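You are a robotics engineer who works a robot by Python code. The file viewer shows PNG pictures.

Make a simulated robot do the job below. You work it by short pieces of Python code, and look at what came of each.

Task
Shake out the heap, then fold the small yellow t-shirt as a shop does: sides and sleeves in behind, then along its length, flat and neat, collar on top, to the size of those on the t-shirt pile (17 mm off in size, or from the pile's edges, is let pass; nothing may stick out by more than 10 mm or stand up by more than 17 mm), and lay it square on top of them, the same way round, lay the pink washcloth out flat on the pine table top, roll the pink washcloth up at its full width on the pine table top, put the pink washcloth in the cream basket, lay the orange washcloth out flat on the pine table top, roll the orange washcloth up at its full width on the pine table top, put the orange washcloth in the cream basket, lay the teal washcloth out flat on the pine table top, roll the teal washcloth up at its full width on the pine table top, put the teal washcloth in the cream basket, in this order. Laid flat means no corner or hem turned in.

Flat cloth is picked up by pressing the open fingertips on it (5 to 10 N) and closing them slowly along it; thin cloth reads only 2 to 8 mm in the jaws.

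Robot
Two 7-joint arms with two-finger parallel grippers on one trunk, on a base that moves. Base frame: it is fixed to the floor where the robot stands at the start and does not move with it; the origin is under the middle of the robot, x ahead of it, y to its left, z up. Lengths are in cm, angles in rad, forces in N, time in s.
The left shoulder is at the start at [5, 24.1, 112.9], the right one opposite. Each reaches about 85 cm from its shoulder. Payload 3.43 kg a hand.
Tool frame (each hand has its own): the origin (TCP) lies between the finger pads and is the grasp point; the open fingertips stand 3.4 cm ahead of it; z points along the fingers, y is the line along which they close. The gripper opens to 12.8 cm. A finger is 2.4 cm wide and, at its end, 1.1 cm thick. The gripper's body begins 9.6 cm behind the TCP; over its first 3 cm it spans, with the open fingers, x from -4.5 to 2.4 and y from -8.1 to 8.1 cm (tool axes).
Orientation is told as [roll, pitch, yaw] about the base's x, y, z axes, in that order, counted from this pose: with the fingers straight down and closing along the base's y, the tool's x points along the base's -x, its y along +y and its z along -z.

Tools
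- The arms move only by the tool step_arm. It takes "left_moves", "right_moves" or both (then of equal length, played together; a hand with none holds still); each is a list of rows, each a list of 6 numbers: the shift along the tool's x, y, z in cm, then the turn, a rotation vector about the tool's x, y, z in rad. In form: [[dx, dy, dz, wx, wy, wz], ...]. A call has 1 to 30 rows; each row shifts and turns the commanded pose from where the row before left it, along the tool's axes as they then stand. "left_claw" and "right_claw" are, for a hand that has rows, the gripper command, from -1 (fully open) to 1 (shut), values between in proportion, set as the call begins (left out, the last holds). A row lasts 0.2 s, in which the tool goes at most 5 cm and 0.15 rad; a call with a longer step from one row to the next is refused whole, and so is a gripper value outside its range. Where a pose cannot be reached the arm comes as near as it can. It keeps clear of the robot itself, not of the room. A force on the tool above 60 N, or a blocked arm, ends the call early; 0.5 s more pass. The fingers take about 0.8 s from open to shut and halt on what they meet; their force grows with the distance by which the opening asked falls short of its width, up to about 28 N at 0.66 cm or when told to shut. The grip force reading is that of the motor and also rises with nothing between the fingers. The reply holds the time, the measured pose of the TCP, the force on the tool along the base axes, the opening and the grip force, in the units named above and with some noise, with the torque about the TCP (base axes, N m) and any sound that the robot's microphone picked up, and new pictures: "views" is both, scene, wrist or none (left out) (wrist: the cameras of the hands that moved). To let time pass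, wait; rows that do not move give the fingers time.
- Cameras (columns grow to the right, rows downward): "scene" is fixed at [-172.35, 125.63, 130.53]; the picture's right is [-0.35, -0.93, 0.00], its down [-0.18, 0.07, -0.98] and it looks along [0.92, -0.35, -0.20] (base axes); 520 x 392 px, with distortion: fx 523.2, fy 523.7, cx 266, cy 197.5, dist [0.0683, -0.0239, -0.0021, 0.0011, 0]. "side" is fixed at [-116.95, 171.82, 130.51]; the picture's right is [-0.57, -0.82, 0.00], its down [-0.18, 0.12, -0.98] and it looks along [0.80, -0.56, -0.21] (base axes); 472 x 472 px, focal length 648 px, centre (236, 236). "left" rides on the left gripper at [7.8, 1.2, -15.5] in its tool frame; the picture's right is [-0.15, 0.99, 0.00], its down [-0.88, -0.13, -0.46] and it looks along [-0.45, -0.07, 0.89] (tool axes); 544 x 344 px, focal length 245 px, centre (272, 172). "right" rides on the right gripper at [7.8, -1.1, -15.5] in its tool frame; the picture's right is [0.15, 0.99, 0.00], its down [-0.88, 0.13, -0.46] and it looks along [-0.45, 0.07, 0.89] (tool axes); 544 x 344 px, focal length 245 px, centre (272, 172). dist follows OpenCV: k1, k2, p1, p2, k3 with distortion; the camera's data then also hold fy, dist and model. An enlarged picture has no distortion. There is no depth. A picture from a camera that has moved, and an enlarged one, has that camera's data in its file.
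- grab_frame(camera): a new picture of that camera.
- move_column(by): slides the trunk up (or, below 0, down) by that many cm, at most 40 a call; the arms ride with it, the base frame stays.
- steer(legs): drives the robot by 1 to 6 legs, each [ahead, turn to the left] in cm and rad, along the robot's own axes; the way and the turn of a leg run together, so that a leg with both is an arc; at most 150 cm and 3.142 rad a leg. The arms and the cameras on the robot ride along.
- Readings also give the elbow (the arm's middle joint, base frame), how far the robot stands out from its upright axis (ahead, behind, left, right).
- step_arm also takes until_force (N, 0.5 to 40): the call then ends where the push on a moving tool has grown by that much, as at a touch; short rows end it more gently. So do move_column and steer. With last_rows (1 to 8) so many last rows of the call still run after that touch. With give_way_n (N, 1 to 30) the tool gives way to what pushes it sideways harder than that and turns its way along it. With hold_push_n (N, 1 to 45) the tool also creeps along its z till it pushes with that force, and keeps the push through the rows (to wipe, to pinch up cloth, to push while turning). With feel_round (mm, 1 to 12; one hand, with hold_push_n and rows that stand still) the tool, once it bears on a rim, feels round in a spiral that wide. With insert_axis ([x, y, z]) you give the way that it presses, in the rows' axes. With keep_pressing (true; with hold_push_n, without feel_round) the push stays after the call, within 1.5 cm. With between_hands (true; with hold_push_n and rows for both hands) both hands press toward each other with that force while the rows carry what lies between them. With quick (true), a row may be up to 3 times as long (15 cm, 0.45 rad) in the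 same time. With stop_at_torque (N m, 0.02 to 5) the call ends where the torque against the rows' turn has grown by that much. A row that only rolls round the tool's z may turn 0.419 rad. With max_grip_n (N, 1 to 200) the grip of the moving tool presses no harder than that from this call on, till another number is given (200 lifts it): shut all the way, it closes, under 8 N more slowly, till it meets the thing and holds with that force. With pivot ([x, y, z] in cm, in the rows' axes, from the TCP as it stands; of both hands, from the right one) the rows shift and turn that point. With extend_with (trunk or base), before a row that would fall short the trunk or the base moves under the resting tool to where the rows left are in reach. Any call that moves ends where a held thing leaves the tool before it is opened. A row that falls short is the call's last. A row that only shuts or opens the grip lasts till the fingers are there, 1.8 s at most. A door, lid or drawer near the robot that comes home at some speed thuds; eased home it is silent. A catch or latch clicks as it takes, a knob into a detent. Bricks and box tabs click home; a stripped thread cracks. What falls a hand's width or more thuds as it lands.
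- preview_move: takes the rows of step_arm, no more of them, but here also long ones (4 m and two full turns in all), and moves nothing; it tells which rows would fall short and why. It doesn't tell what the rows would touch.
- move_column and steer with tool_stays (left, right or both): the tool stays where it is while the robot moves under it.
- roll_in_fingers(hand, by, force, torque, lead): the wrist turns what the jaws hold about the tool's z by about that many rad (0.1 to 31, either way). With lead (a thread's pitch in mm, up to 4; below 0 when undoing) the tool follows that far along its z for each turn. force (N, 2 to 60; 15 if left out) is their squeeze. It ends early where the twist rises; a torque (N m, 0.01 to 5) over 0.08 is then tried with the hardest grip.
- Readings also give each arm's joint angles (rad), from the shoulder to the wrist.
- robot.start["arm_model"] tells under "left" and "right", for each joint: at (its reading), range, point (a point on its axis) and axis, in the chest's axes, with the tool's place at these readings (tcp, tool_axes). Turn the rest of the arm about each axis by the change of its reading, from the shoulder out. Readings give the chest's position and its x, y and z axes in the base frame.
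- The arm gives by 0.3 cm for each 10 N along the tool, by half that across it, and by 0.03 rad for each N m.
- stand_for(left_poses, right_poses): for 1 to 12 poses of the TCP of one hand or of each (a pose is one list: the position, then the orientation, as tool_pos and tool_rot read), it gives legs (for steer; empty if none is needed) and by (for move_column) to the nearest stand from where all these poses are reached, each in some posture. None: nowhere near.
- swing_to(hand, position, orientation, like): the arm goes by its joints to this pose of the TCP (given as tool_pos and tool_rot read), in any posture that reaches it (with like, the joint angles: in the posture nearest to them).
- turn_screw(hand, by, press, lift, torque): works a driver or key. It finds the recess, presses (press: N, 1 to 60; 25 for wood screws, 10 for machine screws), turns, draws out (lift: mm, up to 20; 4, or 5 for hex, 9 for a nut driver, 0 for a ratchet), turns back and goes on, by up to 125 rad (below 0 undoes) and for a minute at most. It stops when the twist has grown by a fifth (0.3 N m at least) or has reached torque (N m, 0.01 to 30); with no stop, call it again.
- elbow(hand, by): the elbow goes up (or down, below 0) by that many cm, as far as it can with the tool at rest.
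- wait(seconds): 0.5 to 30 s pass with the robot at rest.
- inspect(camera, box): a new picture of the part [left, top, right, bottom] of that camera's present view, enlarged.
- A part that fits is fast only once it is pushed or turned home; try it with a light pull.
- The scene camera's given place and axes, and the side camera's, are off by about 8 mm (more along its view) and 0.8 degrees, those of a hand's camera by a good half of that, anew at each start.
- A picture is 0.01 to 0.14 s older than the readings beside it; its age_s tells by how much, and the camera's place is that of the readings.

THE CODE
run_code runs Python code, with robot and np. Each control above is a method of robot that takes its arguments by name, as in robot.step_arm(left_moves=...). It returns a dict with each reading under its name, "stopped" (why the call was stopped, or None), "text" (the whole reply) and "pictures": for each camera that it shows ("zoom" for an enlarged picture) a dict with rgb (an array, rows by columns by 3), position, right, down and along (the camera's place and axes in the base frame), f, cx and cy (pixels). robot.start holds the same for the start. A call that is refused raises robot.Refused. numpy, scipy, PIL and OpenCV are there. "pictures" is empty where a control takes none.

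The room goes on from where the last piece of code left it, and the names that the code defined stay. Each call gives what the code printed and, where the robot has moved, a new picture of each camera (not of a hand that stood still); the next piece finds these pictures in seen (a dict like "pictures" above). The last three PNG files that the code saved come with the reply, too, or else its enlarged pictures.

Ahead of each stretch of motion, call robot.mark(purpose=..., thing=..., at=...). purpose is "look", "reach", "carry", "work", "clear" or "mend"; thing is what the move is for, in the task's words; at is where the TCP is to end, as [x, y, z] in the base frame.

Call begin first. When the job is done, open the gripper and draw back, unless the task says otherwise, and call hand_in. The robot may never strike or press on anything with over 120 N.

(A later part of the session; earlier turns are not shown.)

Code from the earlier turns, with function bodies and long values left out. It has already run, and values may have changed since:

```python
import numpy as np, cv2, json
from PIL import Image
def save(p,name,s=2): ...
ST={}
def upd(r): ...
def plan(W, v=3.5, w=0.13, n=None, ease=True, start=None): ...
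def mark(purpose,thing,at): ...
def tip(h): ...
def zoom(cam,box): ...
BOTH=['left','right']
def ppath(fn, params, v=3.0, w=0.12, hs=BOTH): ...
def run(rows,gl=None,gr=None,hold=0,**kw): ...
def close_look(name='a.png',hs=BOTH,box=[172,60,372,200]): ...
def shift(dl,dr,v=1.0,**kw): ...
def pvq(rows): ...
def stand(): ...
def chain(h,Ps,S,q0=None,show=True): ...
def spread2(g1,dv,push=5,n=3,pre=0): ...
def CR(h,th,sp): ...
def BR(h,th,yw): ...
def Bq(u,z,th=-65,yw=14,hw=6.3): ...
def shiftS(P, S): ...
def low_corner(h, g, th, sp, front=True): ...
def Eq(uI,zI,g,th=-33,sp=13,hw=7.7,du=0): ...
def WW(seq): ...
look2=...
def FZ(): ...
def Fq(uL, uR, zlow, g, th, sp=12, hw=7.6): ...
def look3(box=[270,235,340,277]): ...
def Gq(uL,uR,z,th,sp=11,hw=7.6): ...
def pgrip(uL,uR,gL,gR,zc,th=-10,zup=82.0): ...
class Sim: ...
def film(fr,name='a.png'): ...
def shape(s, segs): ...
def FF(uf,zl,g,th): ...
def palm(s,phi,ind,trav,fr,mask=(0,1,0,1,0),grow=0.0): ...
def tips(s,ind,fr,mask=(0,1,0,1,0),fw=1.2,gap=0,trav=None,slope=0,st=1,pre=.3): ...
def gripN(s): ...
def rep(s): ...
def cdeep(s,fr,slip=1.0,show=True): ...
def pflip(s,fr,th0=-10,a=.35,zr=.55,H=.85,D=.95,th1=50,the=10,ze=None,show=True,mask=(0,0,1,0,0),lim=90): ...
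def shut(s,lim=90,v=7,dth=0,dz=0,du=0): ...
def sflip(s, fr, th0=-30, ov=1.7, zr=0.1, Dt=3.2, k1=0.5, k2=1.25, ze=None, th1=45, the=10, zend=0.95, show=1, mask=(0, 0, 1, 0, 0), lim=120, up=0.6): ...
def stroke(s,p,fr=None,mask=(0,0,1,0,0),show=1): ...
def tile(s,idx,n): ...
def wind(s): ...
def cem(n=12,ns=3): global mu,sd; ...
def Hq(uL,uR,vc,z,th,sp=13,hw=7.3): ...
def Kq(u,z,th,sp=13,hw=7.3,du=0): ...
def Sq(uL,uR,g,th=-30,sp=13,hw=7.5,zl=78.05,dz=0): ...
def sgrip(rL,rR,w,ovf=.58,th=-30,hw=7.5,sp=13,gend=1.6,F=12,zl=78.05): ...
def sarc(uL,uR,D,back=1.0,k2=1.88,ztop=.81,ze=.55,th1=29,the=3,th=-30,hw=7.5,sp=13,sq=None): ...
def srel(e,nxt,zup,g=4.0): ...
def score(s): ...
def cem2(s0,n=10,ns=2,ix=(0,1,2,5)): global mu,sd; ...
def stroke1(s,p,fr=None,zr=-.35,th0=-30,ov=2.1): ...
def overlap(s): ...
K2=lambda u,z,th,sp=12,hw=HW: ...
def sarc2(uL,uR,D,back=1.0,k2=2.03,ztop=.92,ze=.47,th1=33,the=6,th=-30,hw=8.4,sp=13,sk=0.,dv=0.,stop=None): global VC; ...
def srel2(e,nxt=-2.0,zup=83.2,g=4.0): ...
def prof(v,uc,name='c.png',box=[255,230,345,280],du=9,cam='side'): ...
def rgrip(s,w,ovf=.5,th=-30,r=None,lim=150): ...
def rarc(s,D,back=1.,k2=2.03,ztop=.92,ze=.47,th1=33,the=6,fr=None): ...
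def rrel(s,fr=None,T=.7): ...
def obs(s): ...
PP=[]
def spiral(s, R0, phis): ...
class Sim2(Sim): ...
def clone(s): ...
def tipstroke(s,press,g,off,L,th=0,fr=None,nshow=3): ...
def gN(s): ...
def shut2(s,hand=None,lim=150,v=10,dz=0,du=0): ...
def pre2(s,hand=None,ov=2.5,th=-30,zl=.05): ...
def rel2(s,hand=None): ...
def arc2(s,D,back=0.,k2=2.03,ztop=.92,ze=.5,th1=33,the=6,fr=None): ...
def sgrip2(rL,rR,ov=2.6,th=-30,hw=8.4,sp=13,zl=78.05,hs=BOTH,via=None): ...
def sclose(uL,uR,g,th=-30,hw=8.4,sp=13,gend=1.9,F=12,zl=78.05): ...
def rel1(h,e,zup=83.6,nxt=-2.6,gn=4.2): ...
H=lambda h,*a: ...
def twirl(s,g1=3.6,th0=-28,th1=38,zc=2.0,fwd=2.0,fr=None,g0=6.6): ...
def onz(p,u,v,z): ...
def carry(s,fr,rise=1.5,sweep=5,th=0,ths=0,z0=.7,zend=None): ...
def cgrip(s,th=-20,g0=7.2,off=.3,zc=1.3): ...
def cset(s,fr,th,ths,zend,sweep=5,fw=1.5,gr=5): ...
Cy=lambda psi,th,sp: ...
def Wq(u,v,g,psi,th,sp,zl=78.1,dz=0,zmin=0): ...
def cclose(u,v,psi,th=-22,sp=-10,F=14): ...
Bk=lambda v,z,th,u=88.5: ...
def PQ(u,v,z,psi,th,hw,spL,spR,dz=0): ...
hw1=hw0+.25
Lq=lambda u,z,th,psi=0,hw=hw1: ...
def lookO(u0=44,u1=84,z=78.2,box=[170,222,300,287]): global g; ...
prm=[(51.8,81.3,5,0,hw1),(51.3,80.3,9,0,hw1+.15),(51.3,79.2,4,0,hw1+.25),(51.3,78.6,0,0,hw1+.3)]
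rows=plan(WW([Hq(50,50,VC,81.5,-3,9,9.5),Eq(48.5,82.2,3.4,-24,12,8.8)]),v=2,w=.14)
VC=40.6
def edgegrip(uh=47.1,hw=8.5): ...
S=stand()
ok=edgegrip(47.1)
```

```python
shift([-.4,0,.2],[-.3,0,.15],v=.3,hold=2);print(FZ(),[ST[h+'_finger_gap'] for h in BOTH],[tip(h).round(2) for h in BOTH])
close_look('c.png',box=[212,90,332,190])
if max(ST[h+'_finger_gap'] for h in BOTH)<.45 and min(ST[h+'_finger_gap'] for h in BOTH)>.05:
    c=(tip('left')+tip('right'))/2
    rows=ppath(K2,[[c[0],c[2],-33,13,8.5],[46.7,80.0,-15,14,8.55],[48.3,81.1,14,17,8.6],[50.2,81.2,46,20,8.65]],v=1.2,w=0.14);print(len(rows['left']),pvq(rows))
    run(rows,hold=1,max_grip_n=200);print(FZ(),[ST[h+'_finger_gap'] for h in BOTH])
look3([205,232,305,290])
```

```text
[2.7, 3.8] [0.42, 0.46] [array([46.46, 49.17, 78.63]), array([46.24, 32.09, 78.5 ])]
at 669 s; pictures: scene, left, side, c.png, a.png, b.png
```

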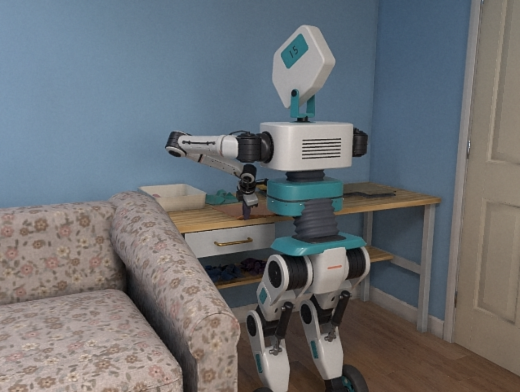

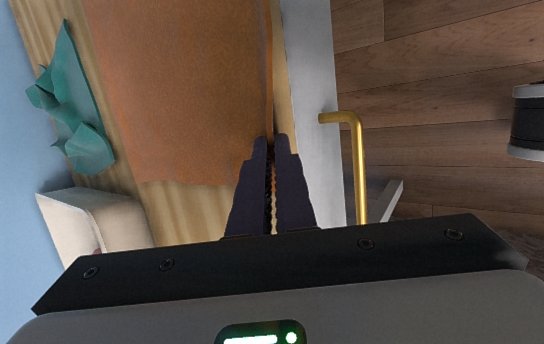

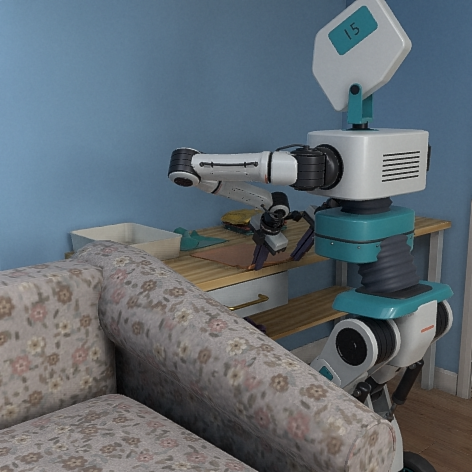

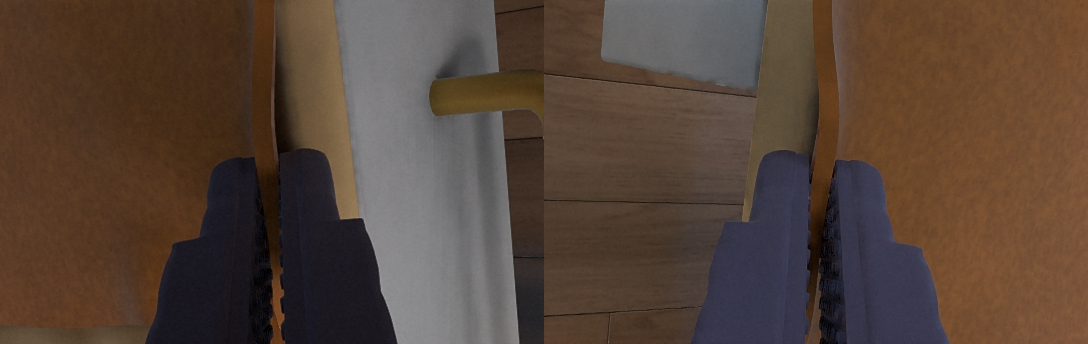

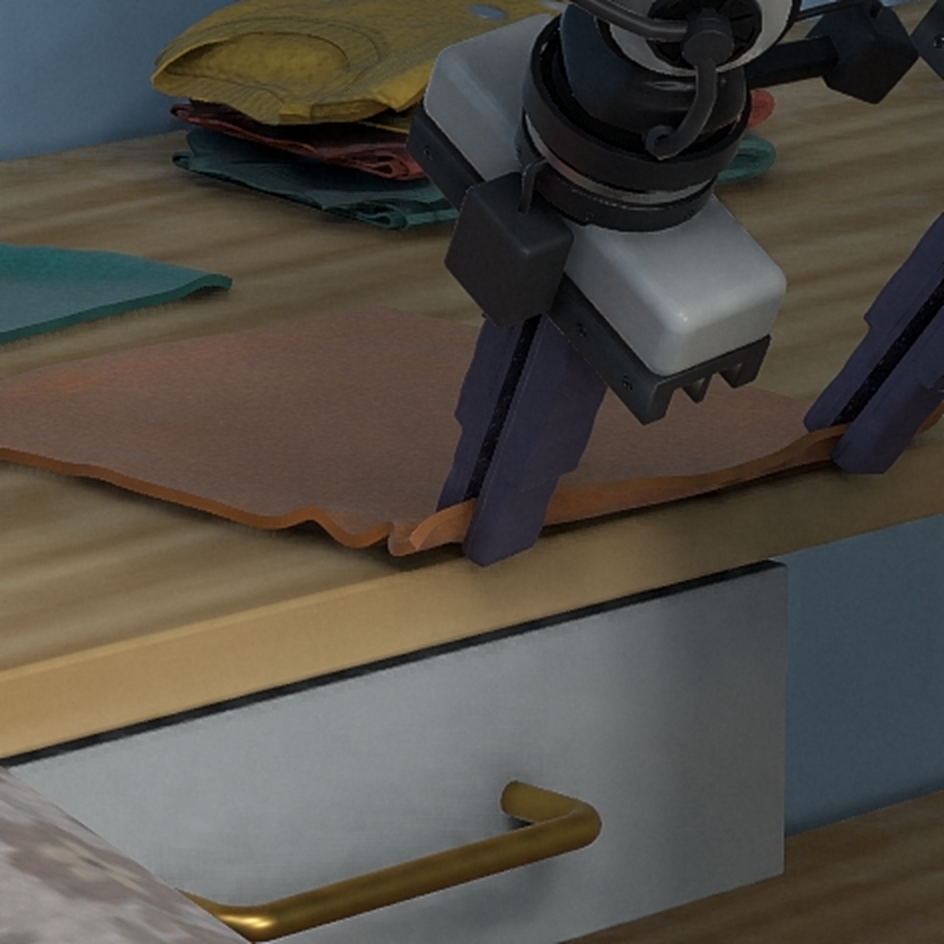

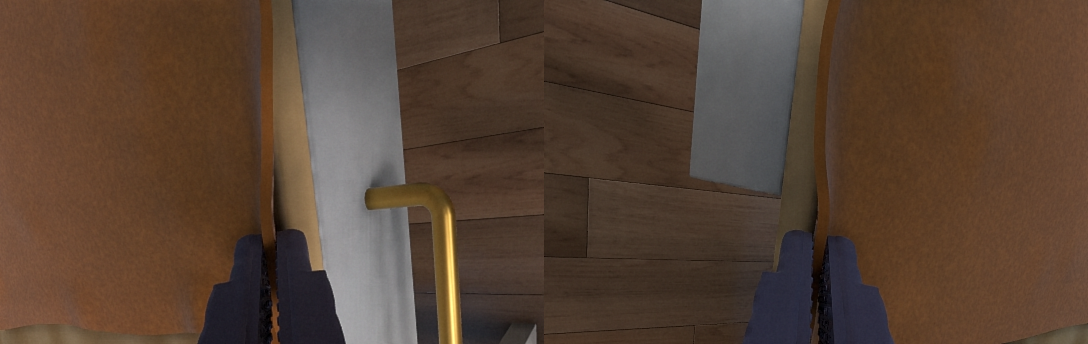

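```python
PE4=[dict(PP[i],mt=m) for i,m in zip([39,35,37,19,31,38],[.35,.3,.4,.35,.25,.3])]
def hemstart():
    s=Sim2(PE4);shape(s,[(1.3,0),(1.0,57),(27.2,0)]);x=s.X[0];k=np.interp(1.3,np.arange(s.N)*s.l,x.real)+1j*np.interp(1.3,np.arange(s.N)*s.l,x.imag)
    s.X-=k.real;s.X+=.25j*np.clip(1-np.arange(s.N)/8,0,1);s.put((0,k.imag+.25,.33,-33));s.rest(.05);return s
def fold1(s,fr,u1=3.6,u2=6.2,u3=6.9,z1=3.2,z3=2.2):
    g=.33;s.move((-.5,1.9,g,-18),(1.3,z1-.1,g,12),(u1,z1,g,46),v=10);fr.append(s.pic());s.move((u2,z1-.3,g,44),(u3,z3,g,40),v=8);fr.append(s.pic())
    s.move((u3+.5,z3,1.2,40),(u3+2,z3+.6,1.4,36),(u3+2,z3+3,2,20),v=8);s.put((0,20,0,0));s.rest(.6);fr.append(s.pic())
fr=[];s0=hemstart();fr.append(s0.pic())
out=[]
for kw in [dict(),dict(u2=7.4,u3=8.1),dict(u1=3,u2=6,u3=7.2,z1=3.8,z3=2.0)]:
    s=clone(s0);fold1(s,fr,**kw);out.append(s);print(s.bx()[:,::2].round(1))
Image.fromarray(np.vstack(fr)).save('c.png')
```

```text
[[3.2 3.  3.1 3.1 3.1 3.1]
 [7.9 7.6 7.5 7.5 7.4 7.4]
 [1.8 2.  2.  1.9 2.  2. ]]
[[3.9 3.8 3.8 3.8 3.7 3.7]
 [9.4 9.1 9.  8.9 8.9 8.9]
 [1.7 2.  2.  1.9 2.  2. ]]
[[3.4 3.3 3.3 3.2 3.2 3.3]
 [8.3 8.1 7.9 7.8 7.8 7.9]
 [1.7 2.  2.1 1.9 2.  2.1]]
at 669 s; pictures: c.png
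```

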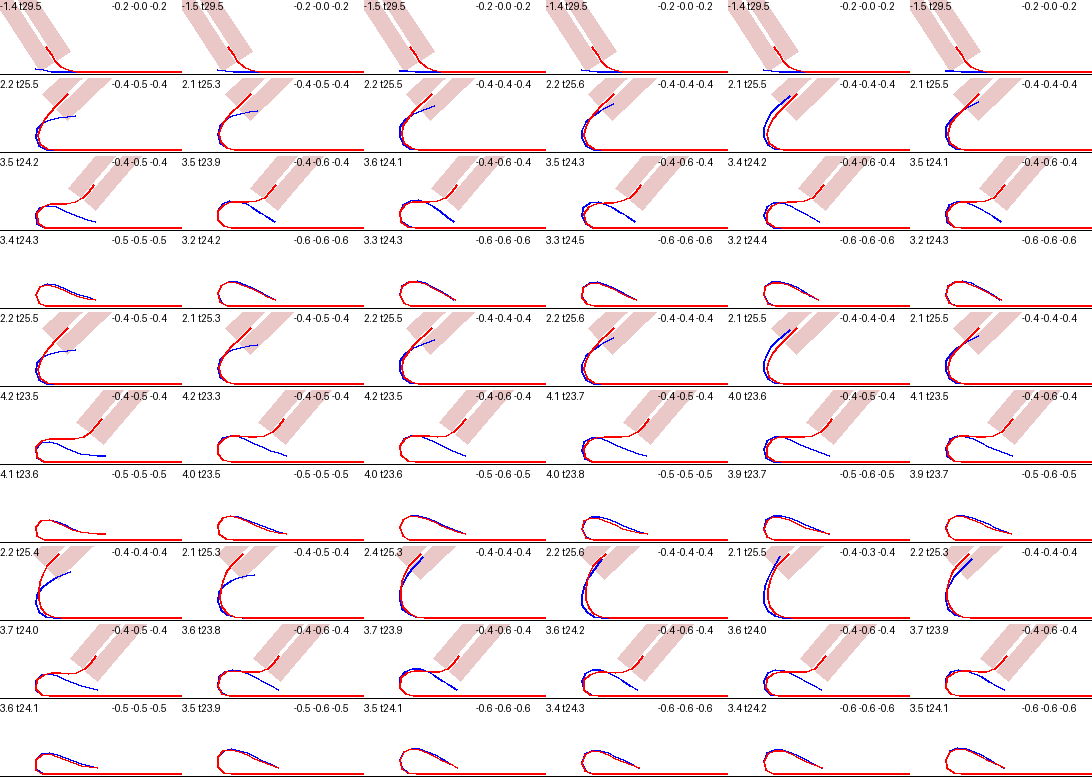

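```python
mark('work','orange washcloth',[54.8,50.1,82.6])
c=(tip('left')+tip('right'))/2;U0=46.3
rows=ppath(K2,[[c[0],c[2],-33,13,8.5],[U0-.5,79.9,-18,14,8.55],[U0+1.2,81.1,12,17,8.6],[U0+3.4,81.25,44,20,8.65],[U0+5.7,80.95,43,20,8.65],[U0+6.4,80.25,40,20,8.65]],v=1.2,w=0.14);print(len(rows['left']),pvq(rows))
run(rows,max_grip_n=25);print(FZ(),[ST[h+'_finger_gap'] for h in BOTH])
look3([200,232,300,290])
```

```text
15 OK
[3.7, 1.9] [0.29, 0.29]
at 673 s; pictures: scene, right, left, side, a.png, b.png
```

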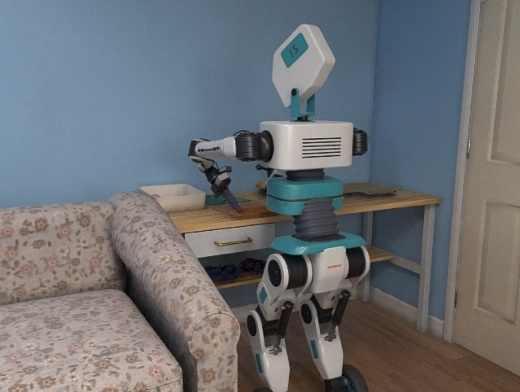

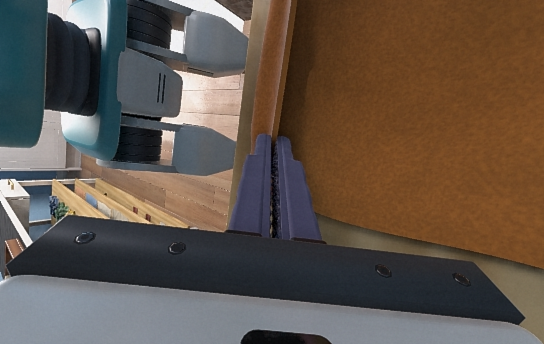

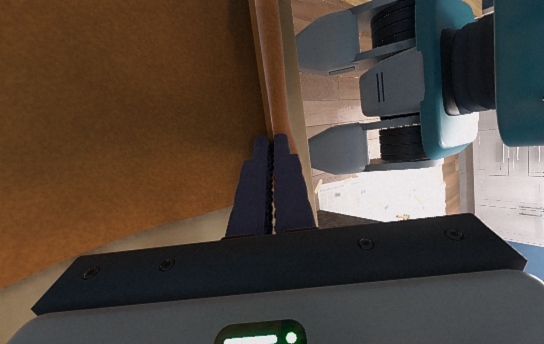

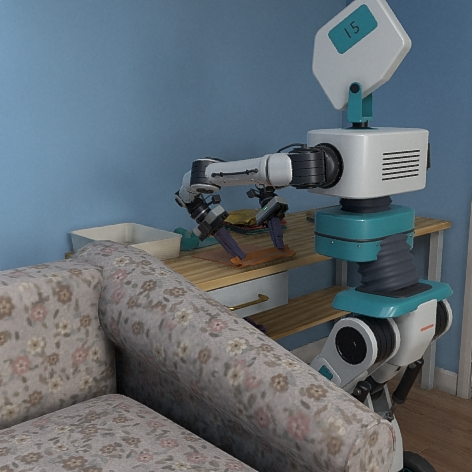

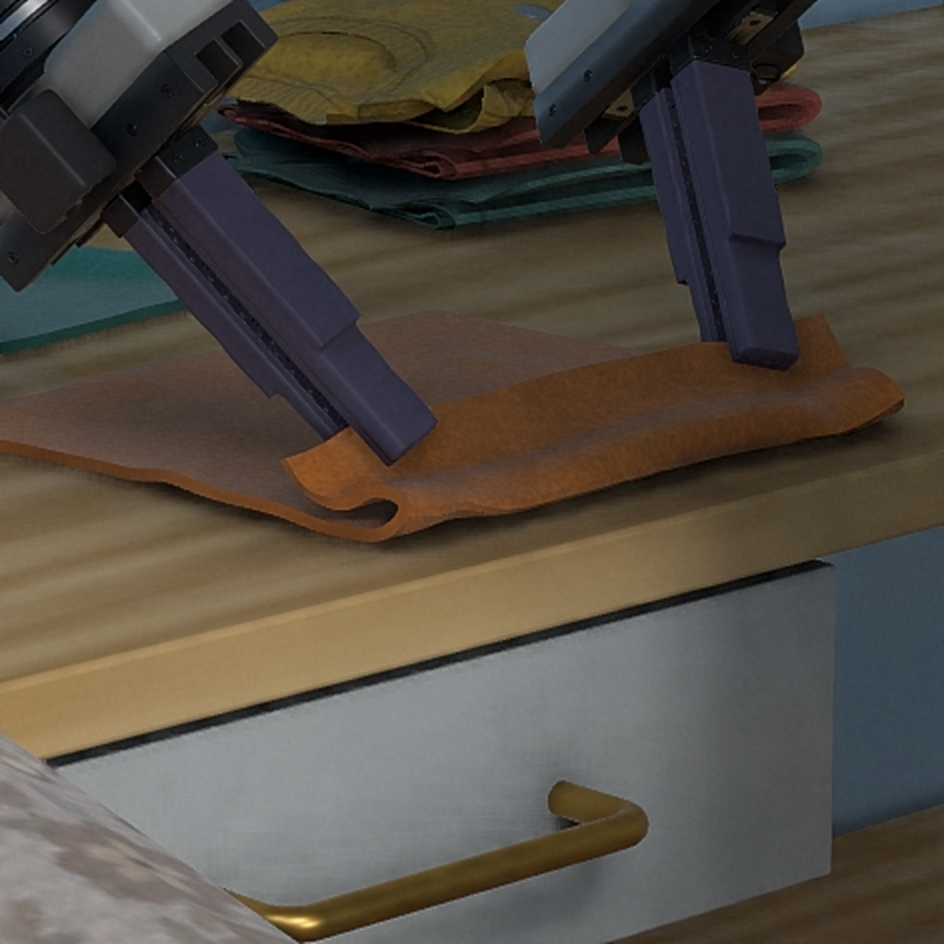

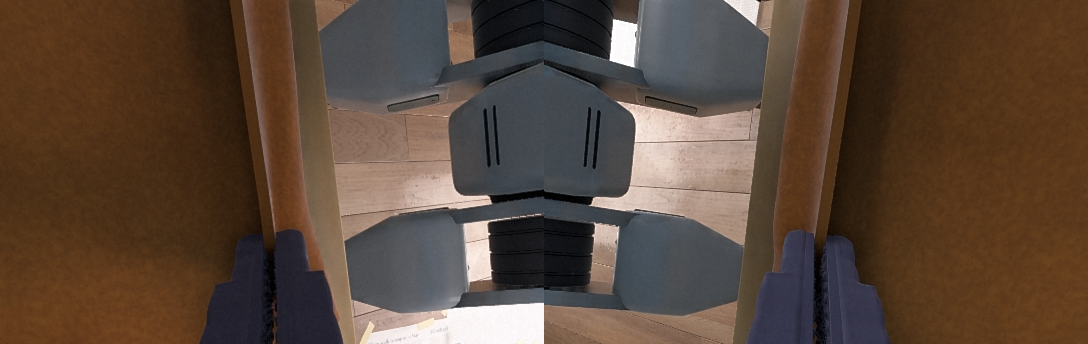

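```python
mark('work','orange washcloth',[48.5,49.8,85.5])
run(plan(WW([K2(U0+6.9,80.25,39,20,8.65)]),n=2,ease=False),gl=1.25,gr=1.25,max_grip_n=200)
run(plan(WW([K2(U0+8.5,80.7,35,20,8.65)]),n=2,ease=False))
rows=plan(WW([K2(U0+7.7,82.8,20,17,8.6),K2(U0+3.8,82.6,-24,12,8.6)]),v=1.8,w=.145);print(pvq(rows));run(rows,gl=3.6,gr=3.6)
look2(42,62,78.8,[200,232,300,290])
```

```text
OK
at 677 s; pictures: scene, right, left, side, a.png, b.png
```

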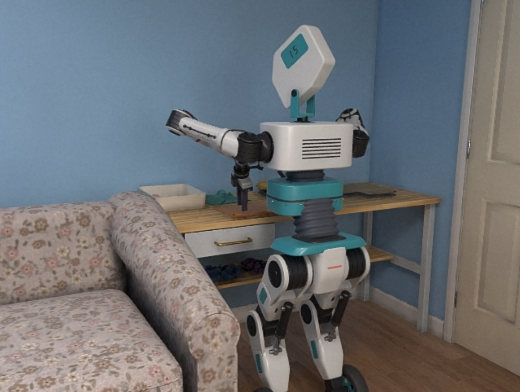

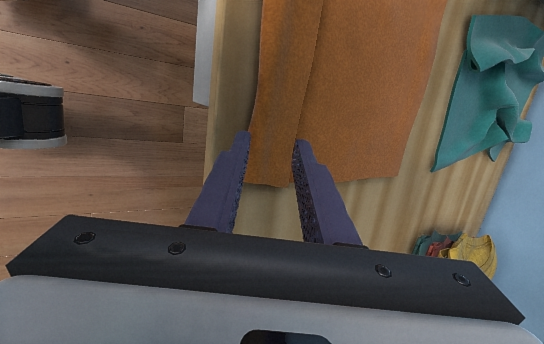

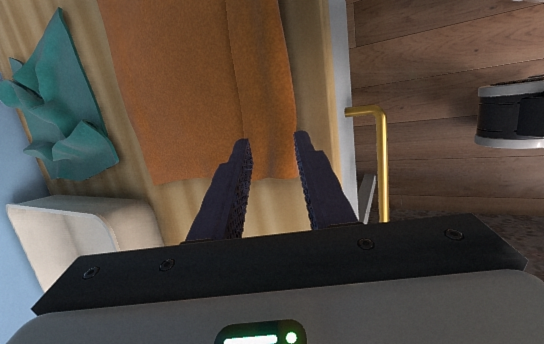

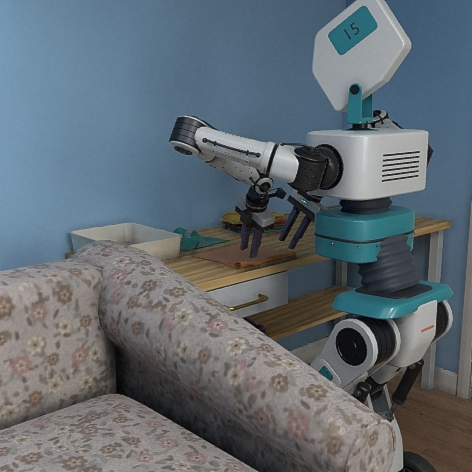

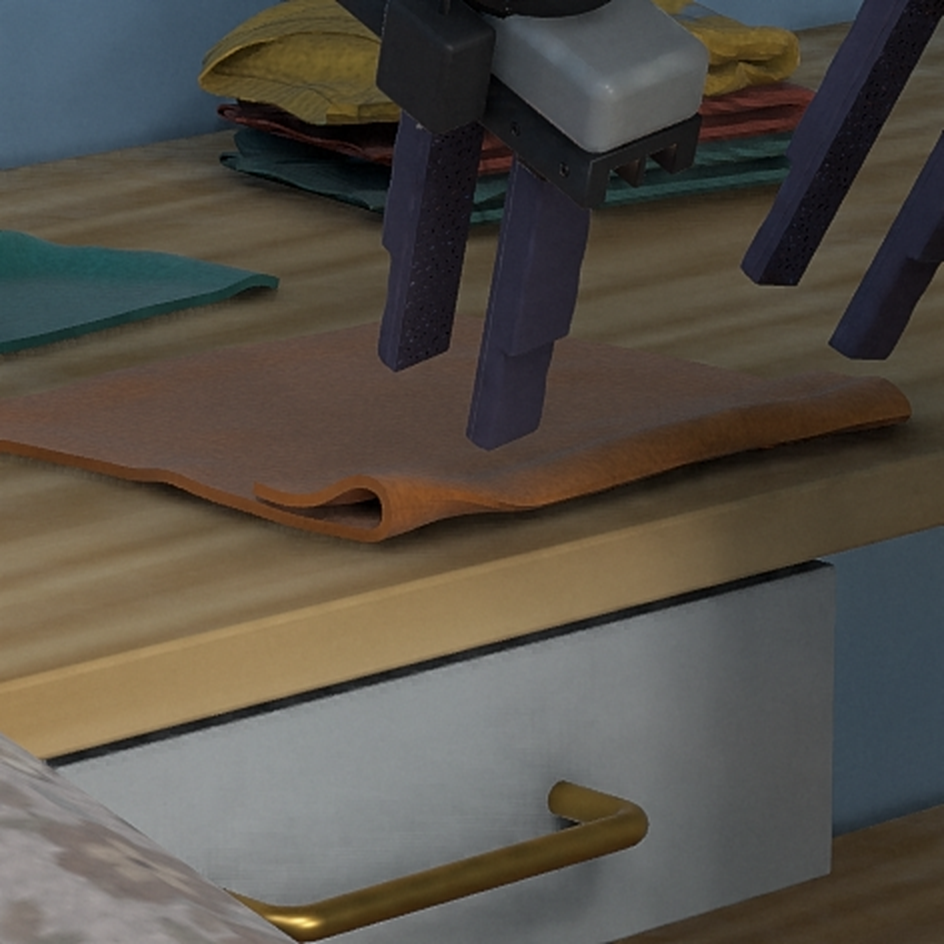

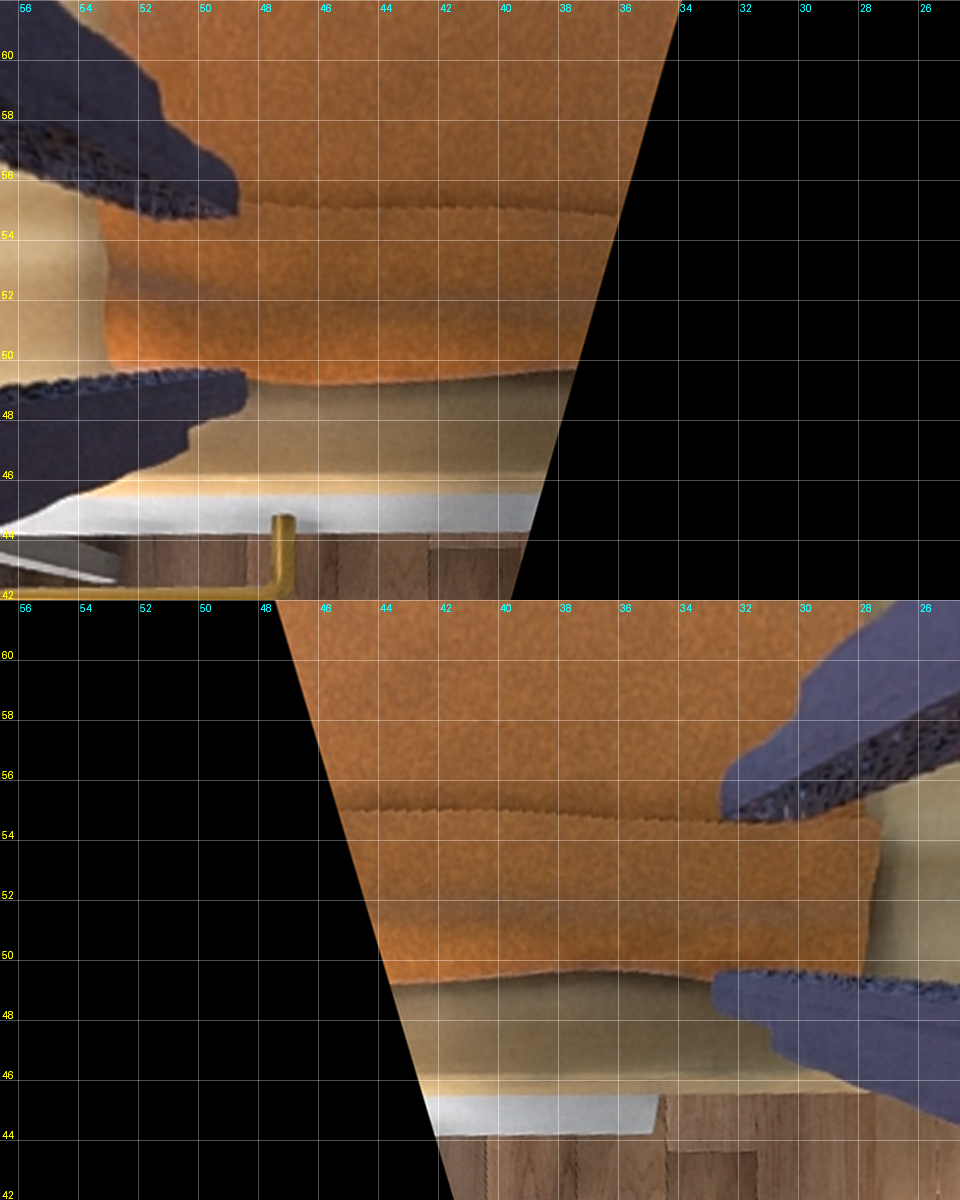

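```python
s=Sim2(PE4);shape(s,[(2.4,0),(1.2,-20),(1.0,0),(2.9,200),(22,0)]);s.rest(.5);print(s.bx()[:,::2].round(1));sF=clone(s)
def tuck(s,fr,ov=2.2,zt=3.8,k1=2.4,k2=6.3,ze=1.45,show=1):
    pre2(s,ov=ov);shut2(s,dz=-.23,lim=170);u,z,g,t=s.f.T.copy()
    s.move((u-.1,2.1,g,-14),(u+.5,zt-.4,g,10),(u+k1,zt,g,40),v=10)
    if show: fr.append(s.pic())
    s.move((u+k1+.6*(k2-k1),.65*zt+.35*ze,g,38),(u+k2-.15,ze+.1,g,22),(u+k2,ze,g,6),v=9);fr.append(s.pic());rel2(s);s.rest(.3);fr.append(s.pic());print(ov,zt,k2,(s.bx()[1]-s.bx()[0])[::2].round(1),s.turns()[:,4].round(2))
fr=[sF.pic()];outs=[]
for kw in [dict(),dict(ov=1.6),dict(ov=1.6,zt=4.1,k2=7),dict(ov=2.2,zt=3.5,k2=7)]:
    s=clone(sF);tuck(s,fr,**kw);outs.append(s)
Image.fromarray(np.vstack(fr)).save('c.png')
```

```text
[[-0.1 -0.1 -0.  -0.1 -0.1 -0. ]
 [ 5.9  5.9  5.9  5.9  5.9  5.9]
 [ 1.8  1.9  1.9  1.8  1.9  1.9]]
2.2 3.8 6.3 [3.8 6.3 4.9 5.1 9.3 6.4] [0.5  0.5  0.56 1.   0.5  0.5 ]
1.6 3.8 6.3 [6.1 6.7 5.  5.4 9.  6.5] [0.5  0.5  0.56 0.5  0.5  0.5 ]
1.6 4.1 7 [3.7 6.1 4.7 4.5 7.9 5.6] [0.5  0.5  1.04 0.74 0.5  0.5 ]
2.2 3.5 7 [4.1 6.6 6.  4.5 9.  6.5] [0.5 0.5 0.5 0.7 0.5 0.5]
at 677 s; pictures: c.png
```

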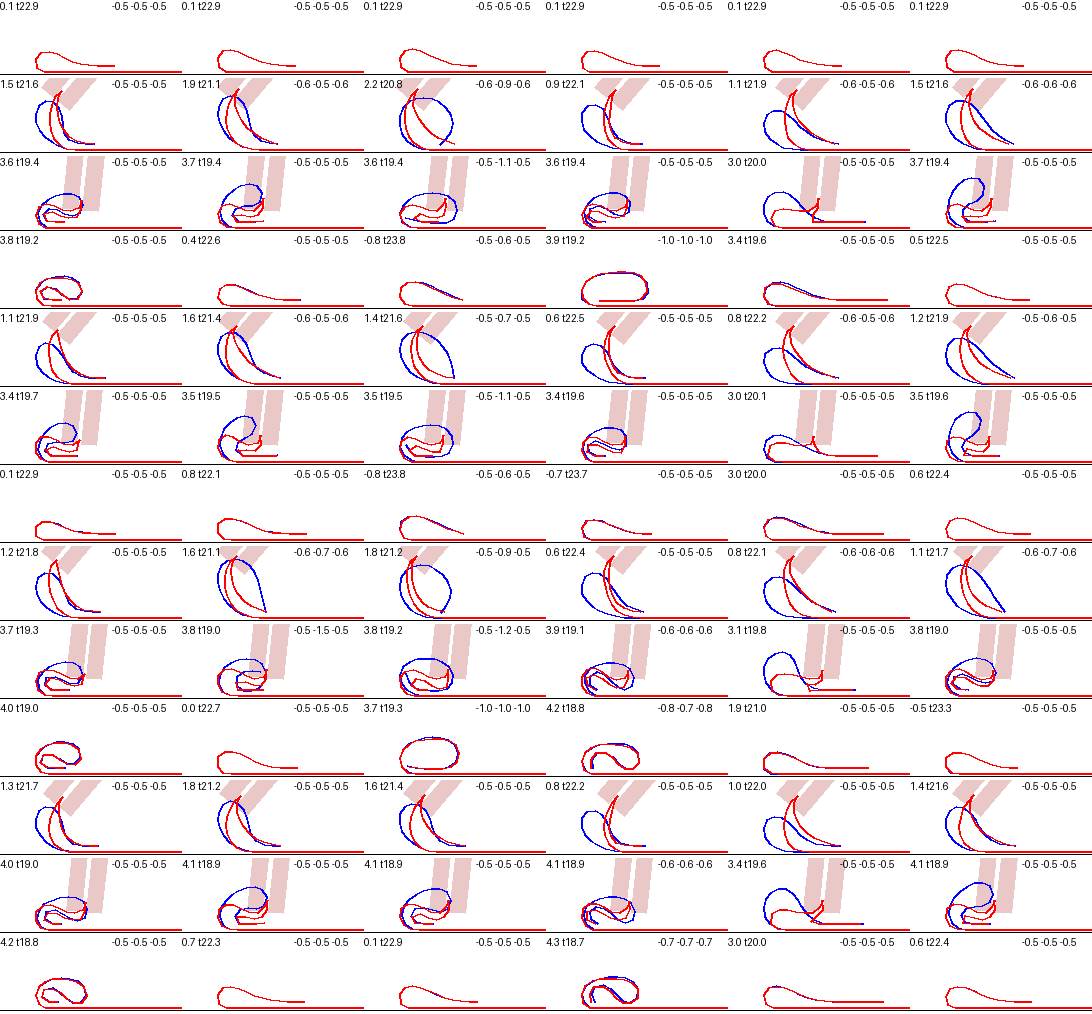

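```python
def ugrip(s,th=-10,ov=3.,zf=.7,fix=.5):
    r=s.bx()[0];t=np.radians(-th);g=(ov+.6)/np.cos(t)+0*r;cu=r+ov-(ov+.6)/2;cz=max(zf-g[0]/2*np.sin(t),.05+(g[0]/2+1.1)*np.sin(t))
    s.put((cu,cz+2.5,g,th));s.move((cu,cz,g,th),v=14);s.move((cu+(fix-.5)*(g-1.2),zf-.6*np.sin(t),1.2,th),v=7);shut2(s,lim=200)
def tuck2(s,fr,zt,k1=2.2,k2=6.3,ze=1.45,th1=40):
    u,z,g,t=s.f.T.copy();fr.append(s.pic())
    s.move((u-.5,.55*zt,g,t+10),(u+.2,zt-.1,g,15),(u+k1,zt,g,th1),v=10);fr.append(s.pic());print('hem z',s.X[1::10,0].imag.round(1),s.X[4::10,0].imag.round(1),'gap',g[::2].round(1))
    s.move((u+k1+.6*(k2-k1),.6*zt+.4*ze,g,38),(u+k2-.15,ze+.1,g,22),(u+k2,ze,g,6),v=9);rel2(s);s.rest(.3);fr.append(s.pic());print((s.bx()[1]-s.bx()[0])[::2].round(1),s.turns()[:,4].round(2))
fr=[]
for g_kw,zt,k2 in [(dict(th=-10,ov=3.,zf=.7),3.8,6.3),(dict(th=-15,ov=2.4,zf=.75),4.2,6.8),(dict(th=-8,ov=3.,zf=.65,fix=.2),3.6,6.3)]:
    s=clone(sF);ugrip(s,**g_kw);tuck2(s,fr,zt,k2=k2)
s=clone(sF);pre2(s,ov=2.2);shut2(s,dz=-.23,lim=200);tuck2(s,fr,5.2,k1=3,k2=8.3,ze=1.6)
Image.fromarray(np.vstack(fr)).save('c.png')
```

```text
hem z [0.6 0.8 0.8 0.8 0.8 0.8] [0.6 0.6 0.5 0.6 0.6 0.6] gap [0.7 0.6 0.6 0.6 0.6 0.6]
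[5.1 5.6 5.3 5.3 5.3 5.2] [1.02 1.   1.   1.01 1.02 1.02]
hem z [0.6 0.6 0.6 0.6 0.6 0.6] [0.6 0.5 0.5 0.6 0.6 0.6] gap [0.5 0.6 0.6 0.6 0.6 0.6]
[5.2 5.3 5.1 5.  5.2 5.1] [1.03 1.01 1.03 1.03 1.04 1.03]
hem z [0.6 0.6 0.6 0.6 0.6 0.6] [0.6 0.6 0.5 0.6 0.6 0.5] gap [0.6 0.6 0.6 0.6 0.6 0.6]
[5.1 5.3 5.  5.  5.  5. ] [1.01 1.   1.   1.01 1.02 1.02]
hem z [0.6 0.6 0.7 0.6 0.6 0.7] [0.6 0.6 0.6 0.6 0.6 0.6] gap [0.3 0.3 0.3 0.3 0.3 0.3]
[5.6 5.9 5.7 5.8 5.6 5.7] [1.02 1.   1.   1.   1.04 1.  ]
at 677 s; pictures: c.png
```

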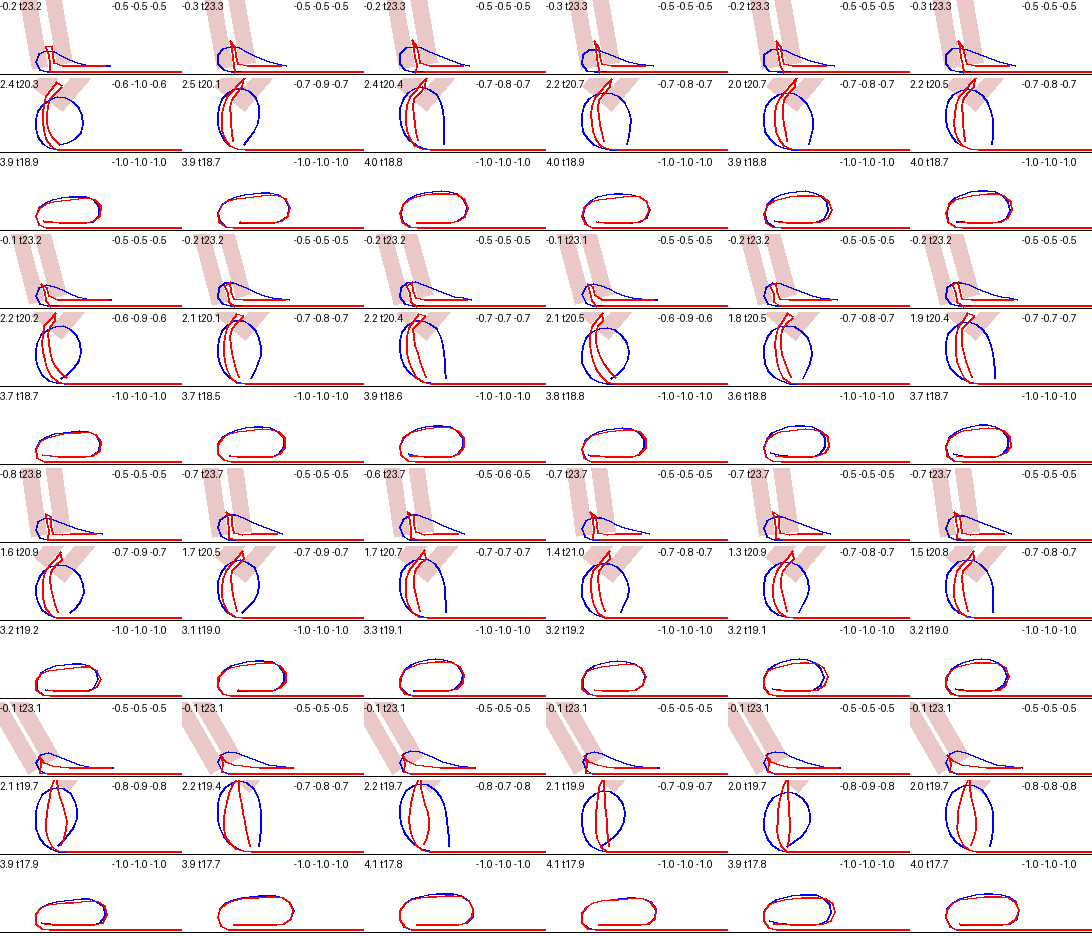

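```python
def tgrip(rL,rR,ov=3.0,zf=78.68,th=-6,hw=8.6):
    F=lambda d,z,g:Fq(rL+d,rR+d,z,g,th,12,hw);g0=ov+.55
    rows=plan(WW([F(ov-.1,80.6,g0),F(ov,zf,g0)]),v=1.4,w=.14);assert pvq(rows)=='OK',pvq(rows);run(rows,gl=g0,gr=g0,max_grip_n=200);f=[FZ()]
    for gg in np.linspace(g0,1.25,3)[1:]:
        run(plan(WW([F(ov-.85*(g0-gg),zf,gg)]),n=2,ease=False),gl=gg,gr=gg);f.append(FZ())
    run(plan(WW([F(ov-.85*(g0-1.25)-.4,zf,.6)]),n=2,ease=False),gl=0,gr=0,hold=1,max_grip_n=14);f.append(FZ());print(f,[ST[h+'_finger_gap'] for h in BOTH])
mark('work','orange washcloth',[54,50.2,84.3])
tgrip(49.4,49.25)
save(zoom('side',[205,238,300,290]),'c.png',1)
if min(ST[h+'_finger_gap'] for h in BOTH)>0.3:
    c=(tip('left')+tip('right'))/2;U0=c[0];print(c)
    rows=ppath(K2,[[U0,c[2],-6,12,8.6],[U0-.6,80.2,3,13,8.65],[U0,81.6,16,15,8.75],[U0+1.7,81.8,38,19,8.85]],v=1.2,w=0.14);print(pvq(rows));run(rows,hold=1);print(FZ(),[ST[h+'_finger_gap'] for h in BOTH])
look3([205,232,305,290])
```

```text
[[1.9, 2.3], [-0.2, 3.2], [1.5, 3.1], [0.5, 2.0]] [1.22, 0.42]
[49.67 40.6  78.92]
OK
[3.0, 1.9] [1.15, 0.42]
at 685 s; pictures: scene, right, left, side, c.png, a.png, b.png
```

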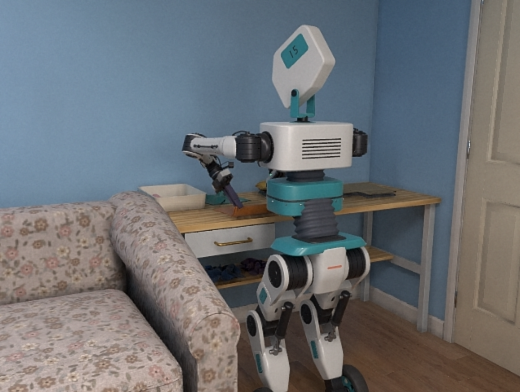

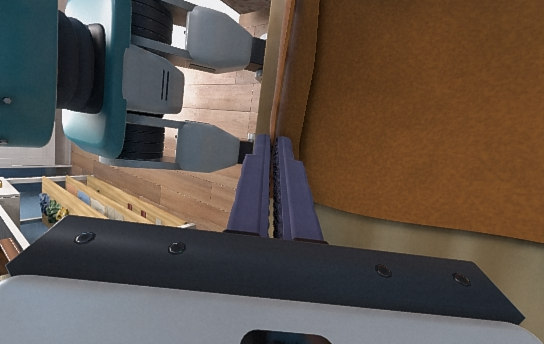

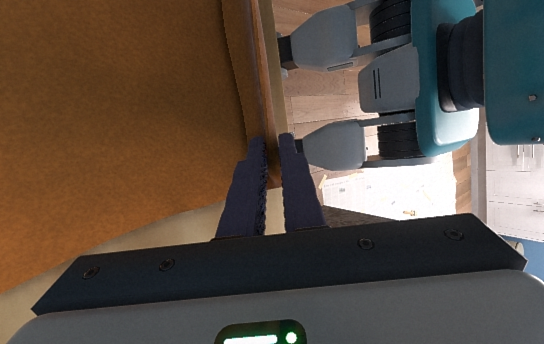

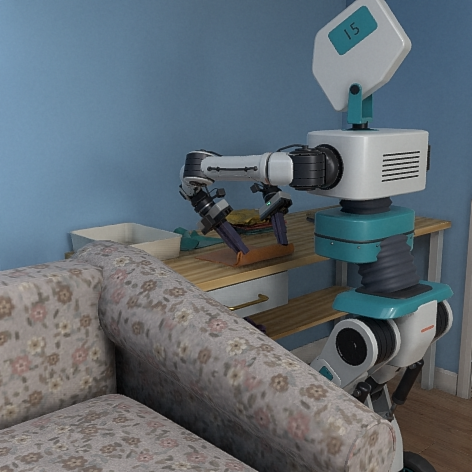

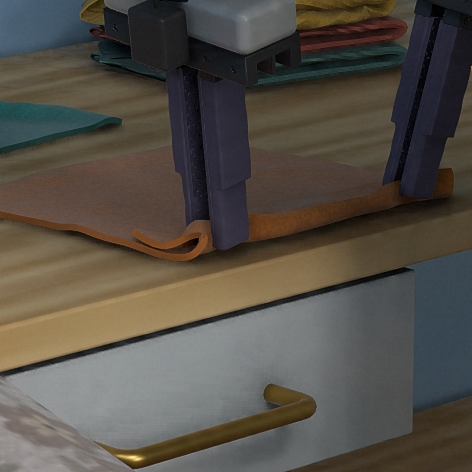

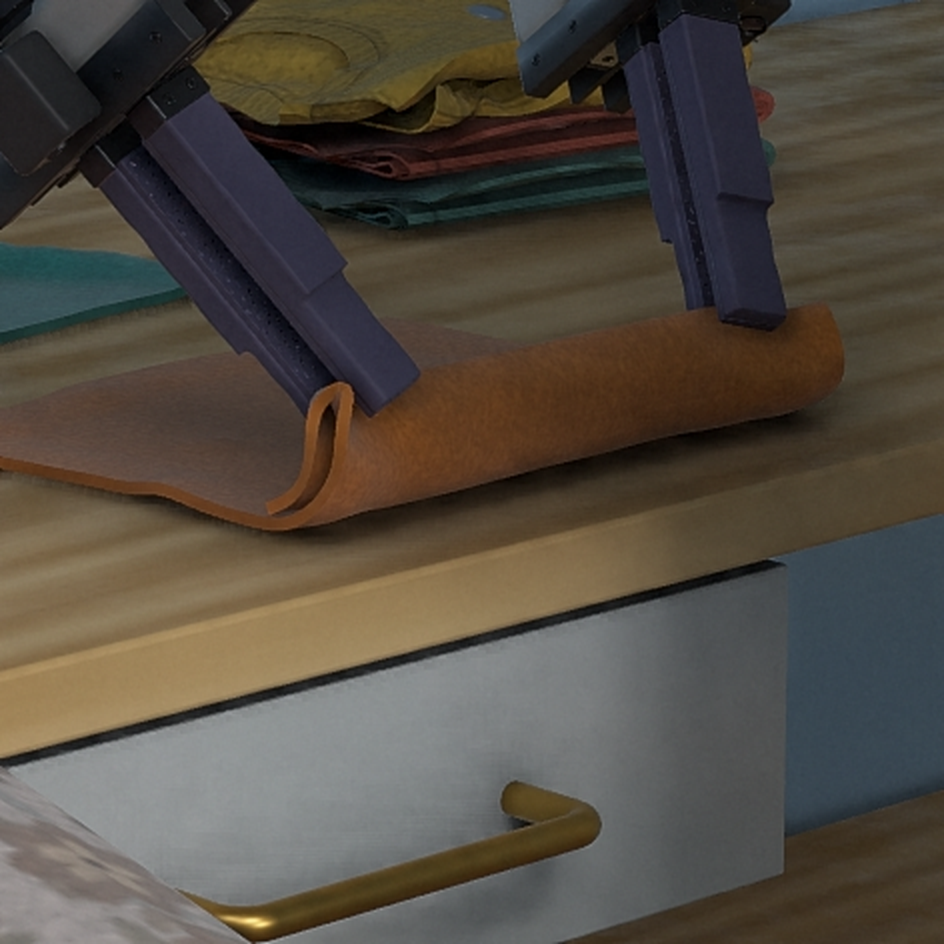

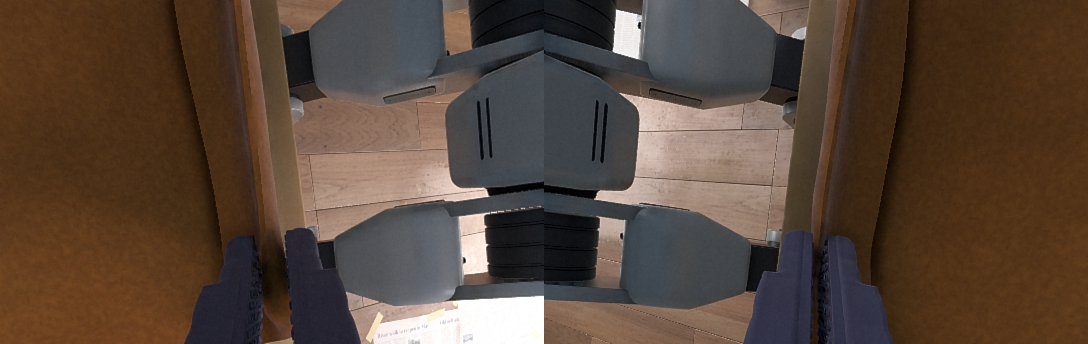

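```python
rows=ppath(K2,[[U0+1.7,81.8,38,19,8.85],[U0+2.1,82.6,41,19,8.85],[U0+3.3,82.85,42,19,8.85]],v=.9,w=0.14);print(pvq(rows));run(rows,hold=1);print(FZ(),[ST[h+'_finger_gap'] for h in BOTH])
look3([205,232,305,290])
```

```text
OK
[2.9, 2.1] [1.13, 0.42]
at 686 s; pictures: scene, right, left, side, a.png, b.png
```

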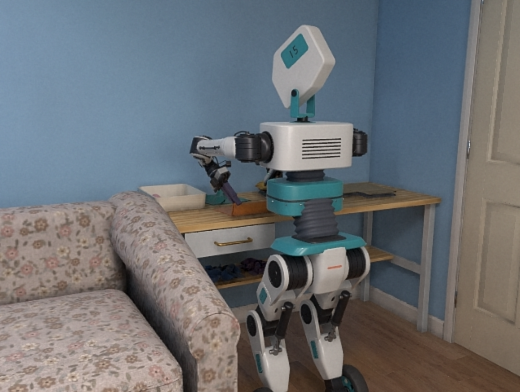

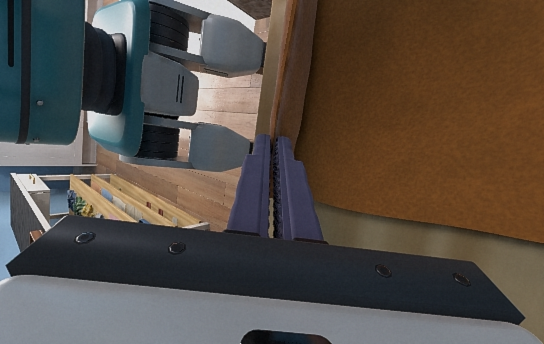

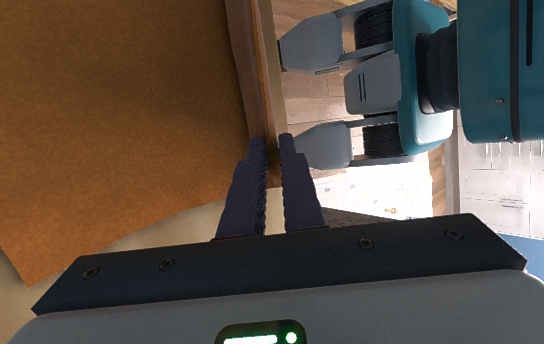

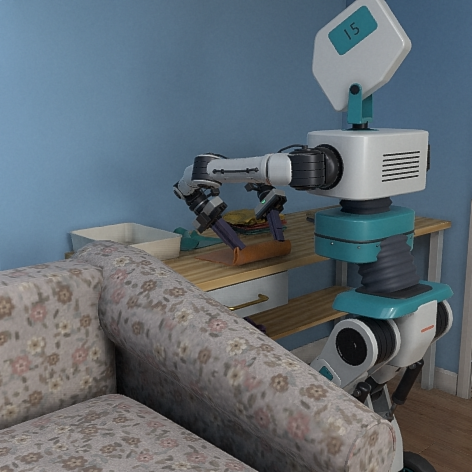

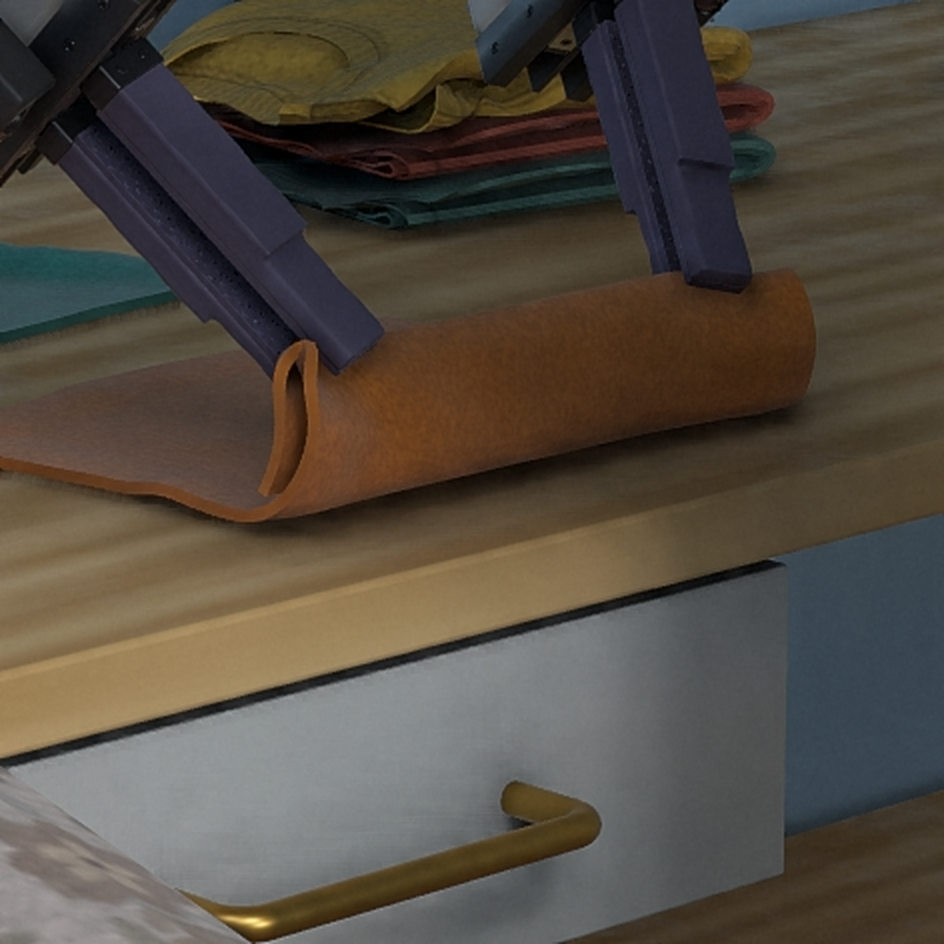

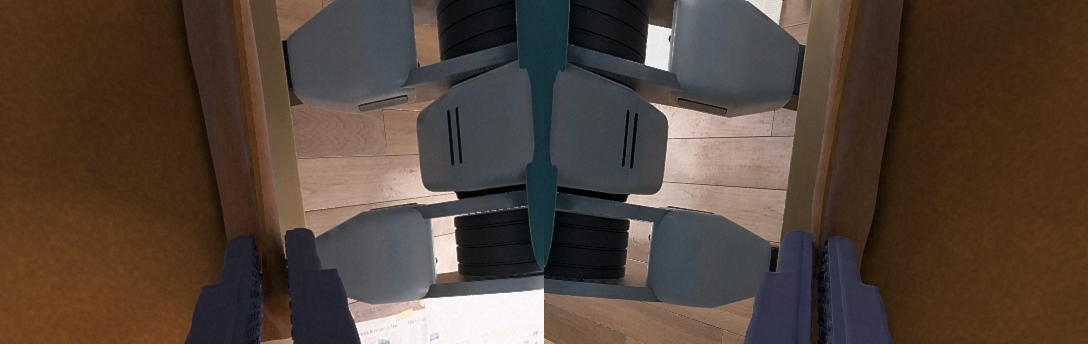

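```python
rows=ppath(K2,[(U0+3.3,82.85,42,19,8.85),(55.9,81.8,37,17,8.8),(57.7,79.85,22,14,8.7),(57.85,79.6,6,13,8.65)],v=1.2,w=0.14);print(pvq(rows))
run(rows);print(FZ(),[ST[h+'_finger_gap'] for h in BOTH])
look3([190,228,290,286])
```

```text
OK
[3.2, 3.3] [1.18, 0.44]
at 688 s; pictures: scene, right, left, side, a.png, b.png
```

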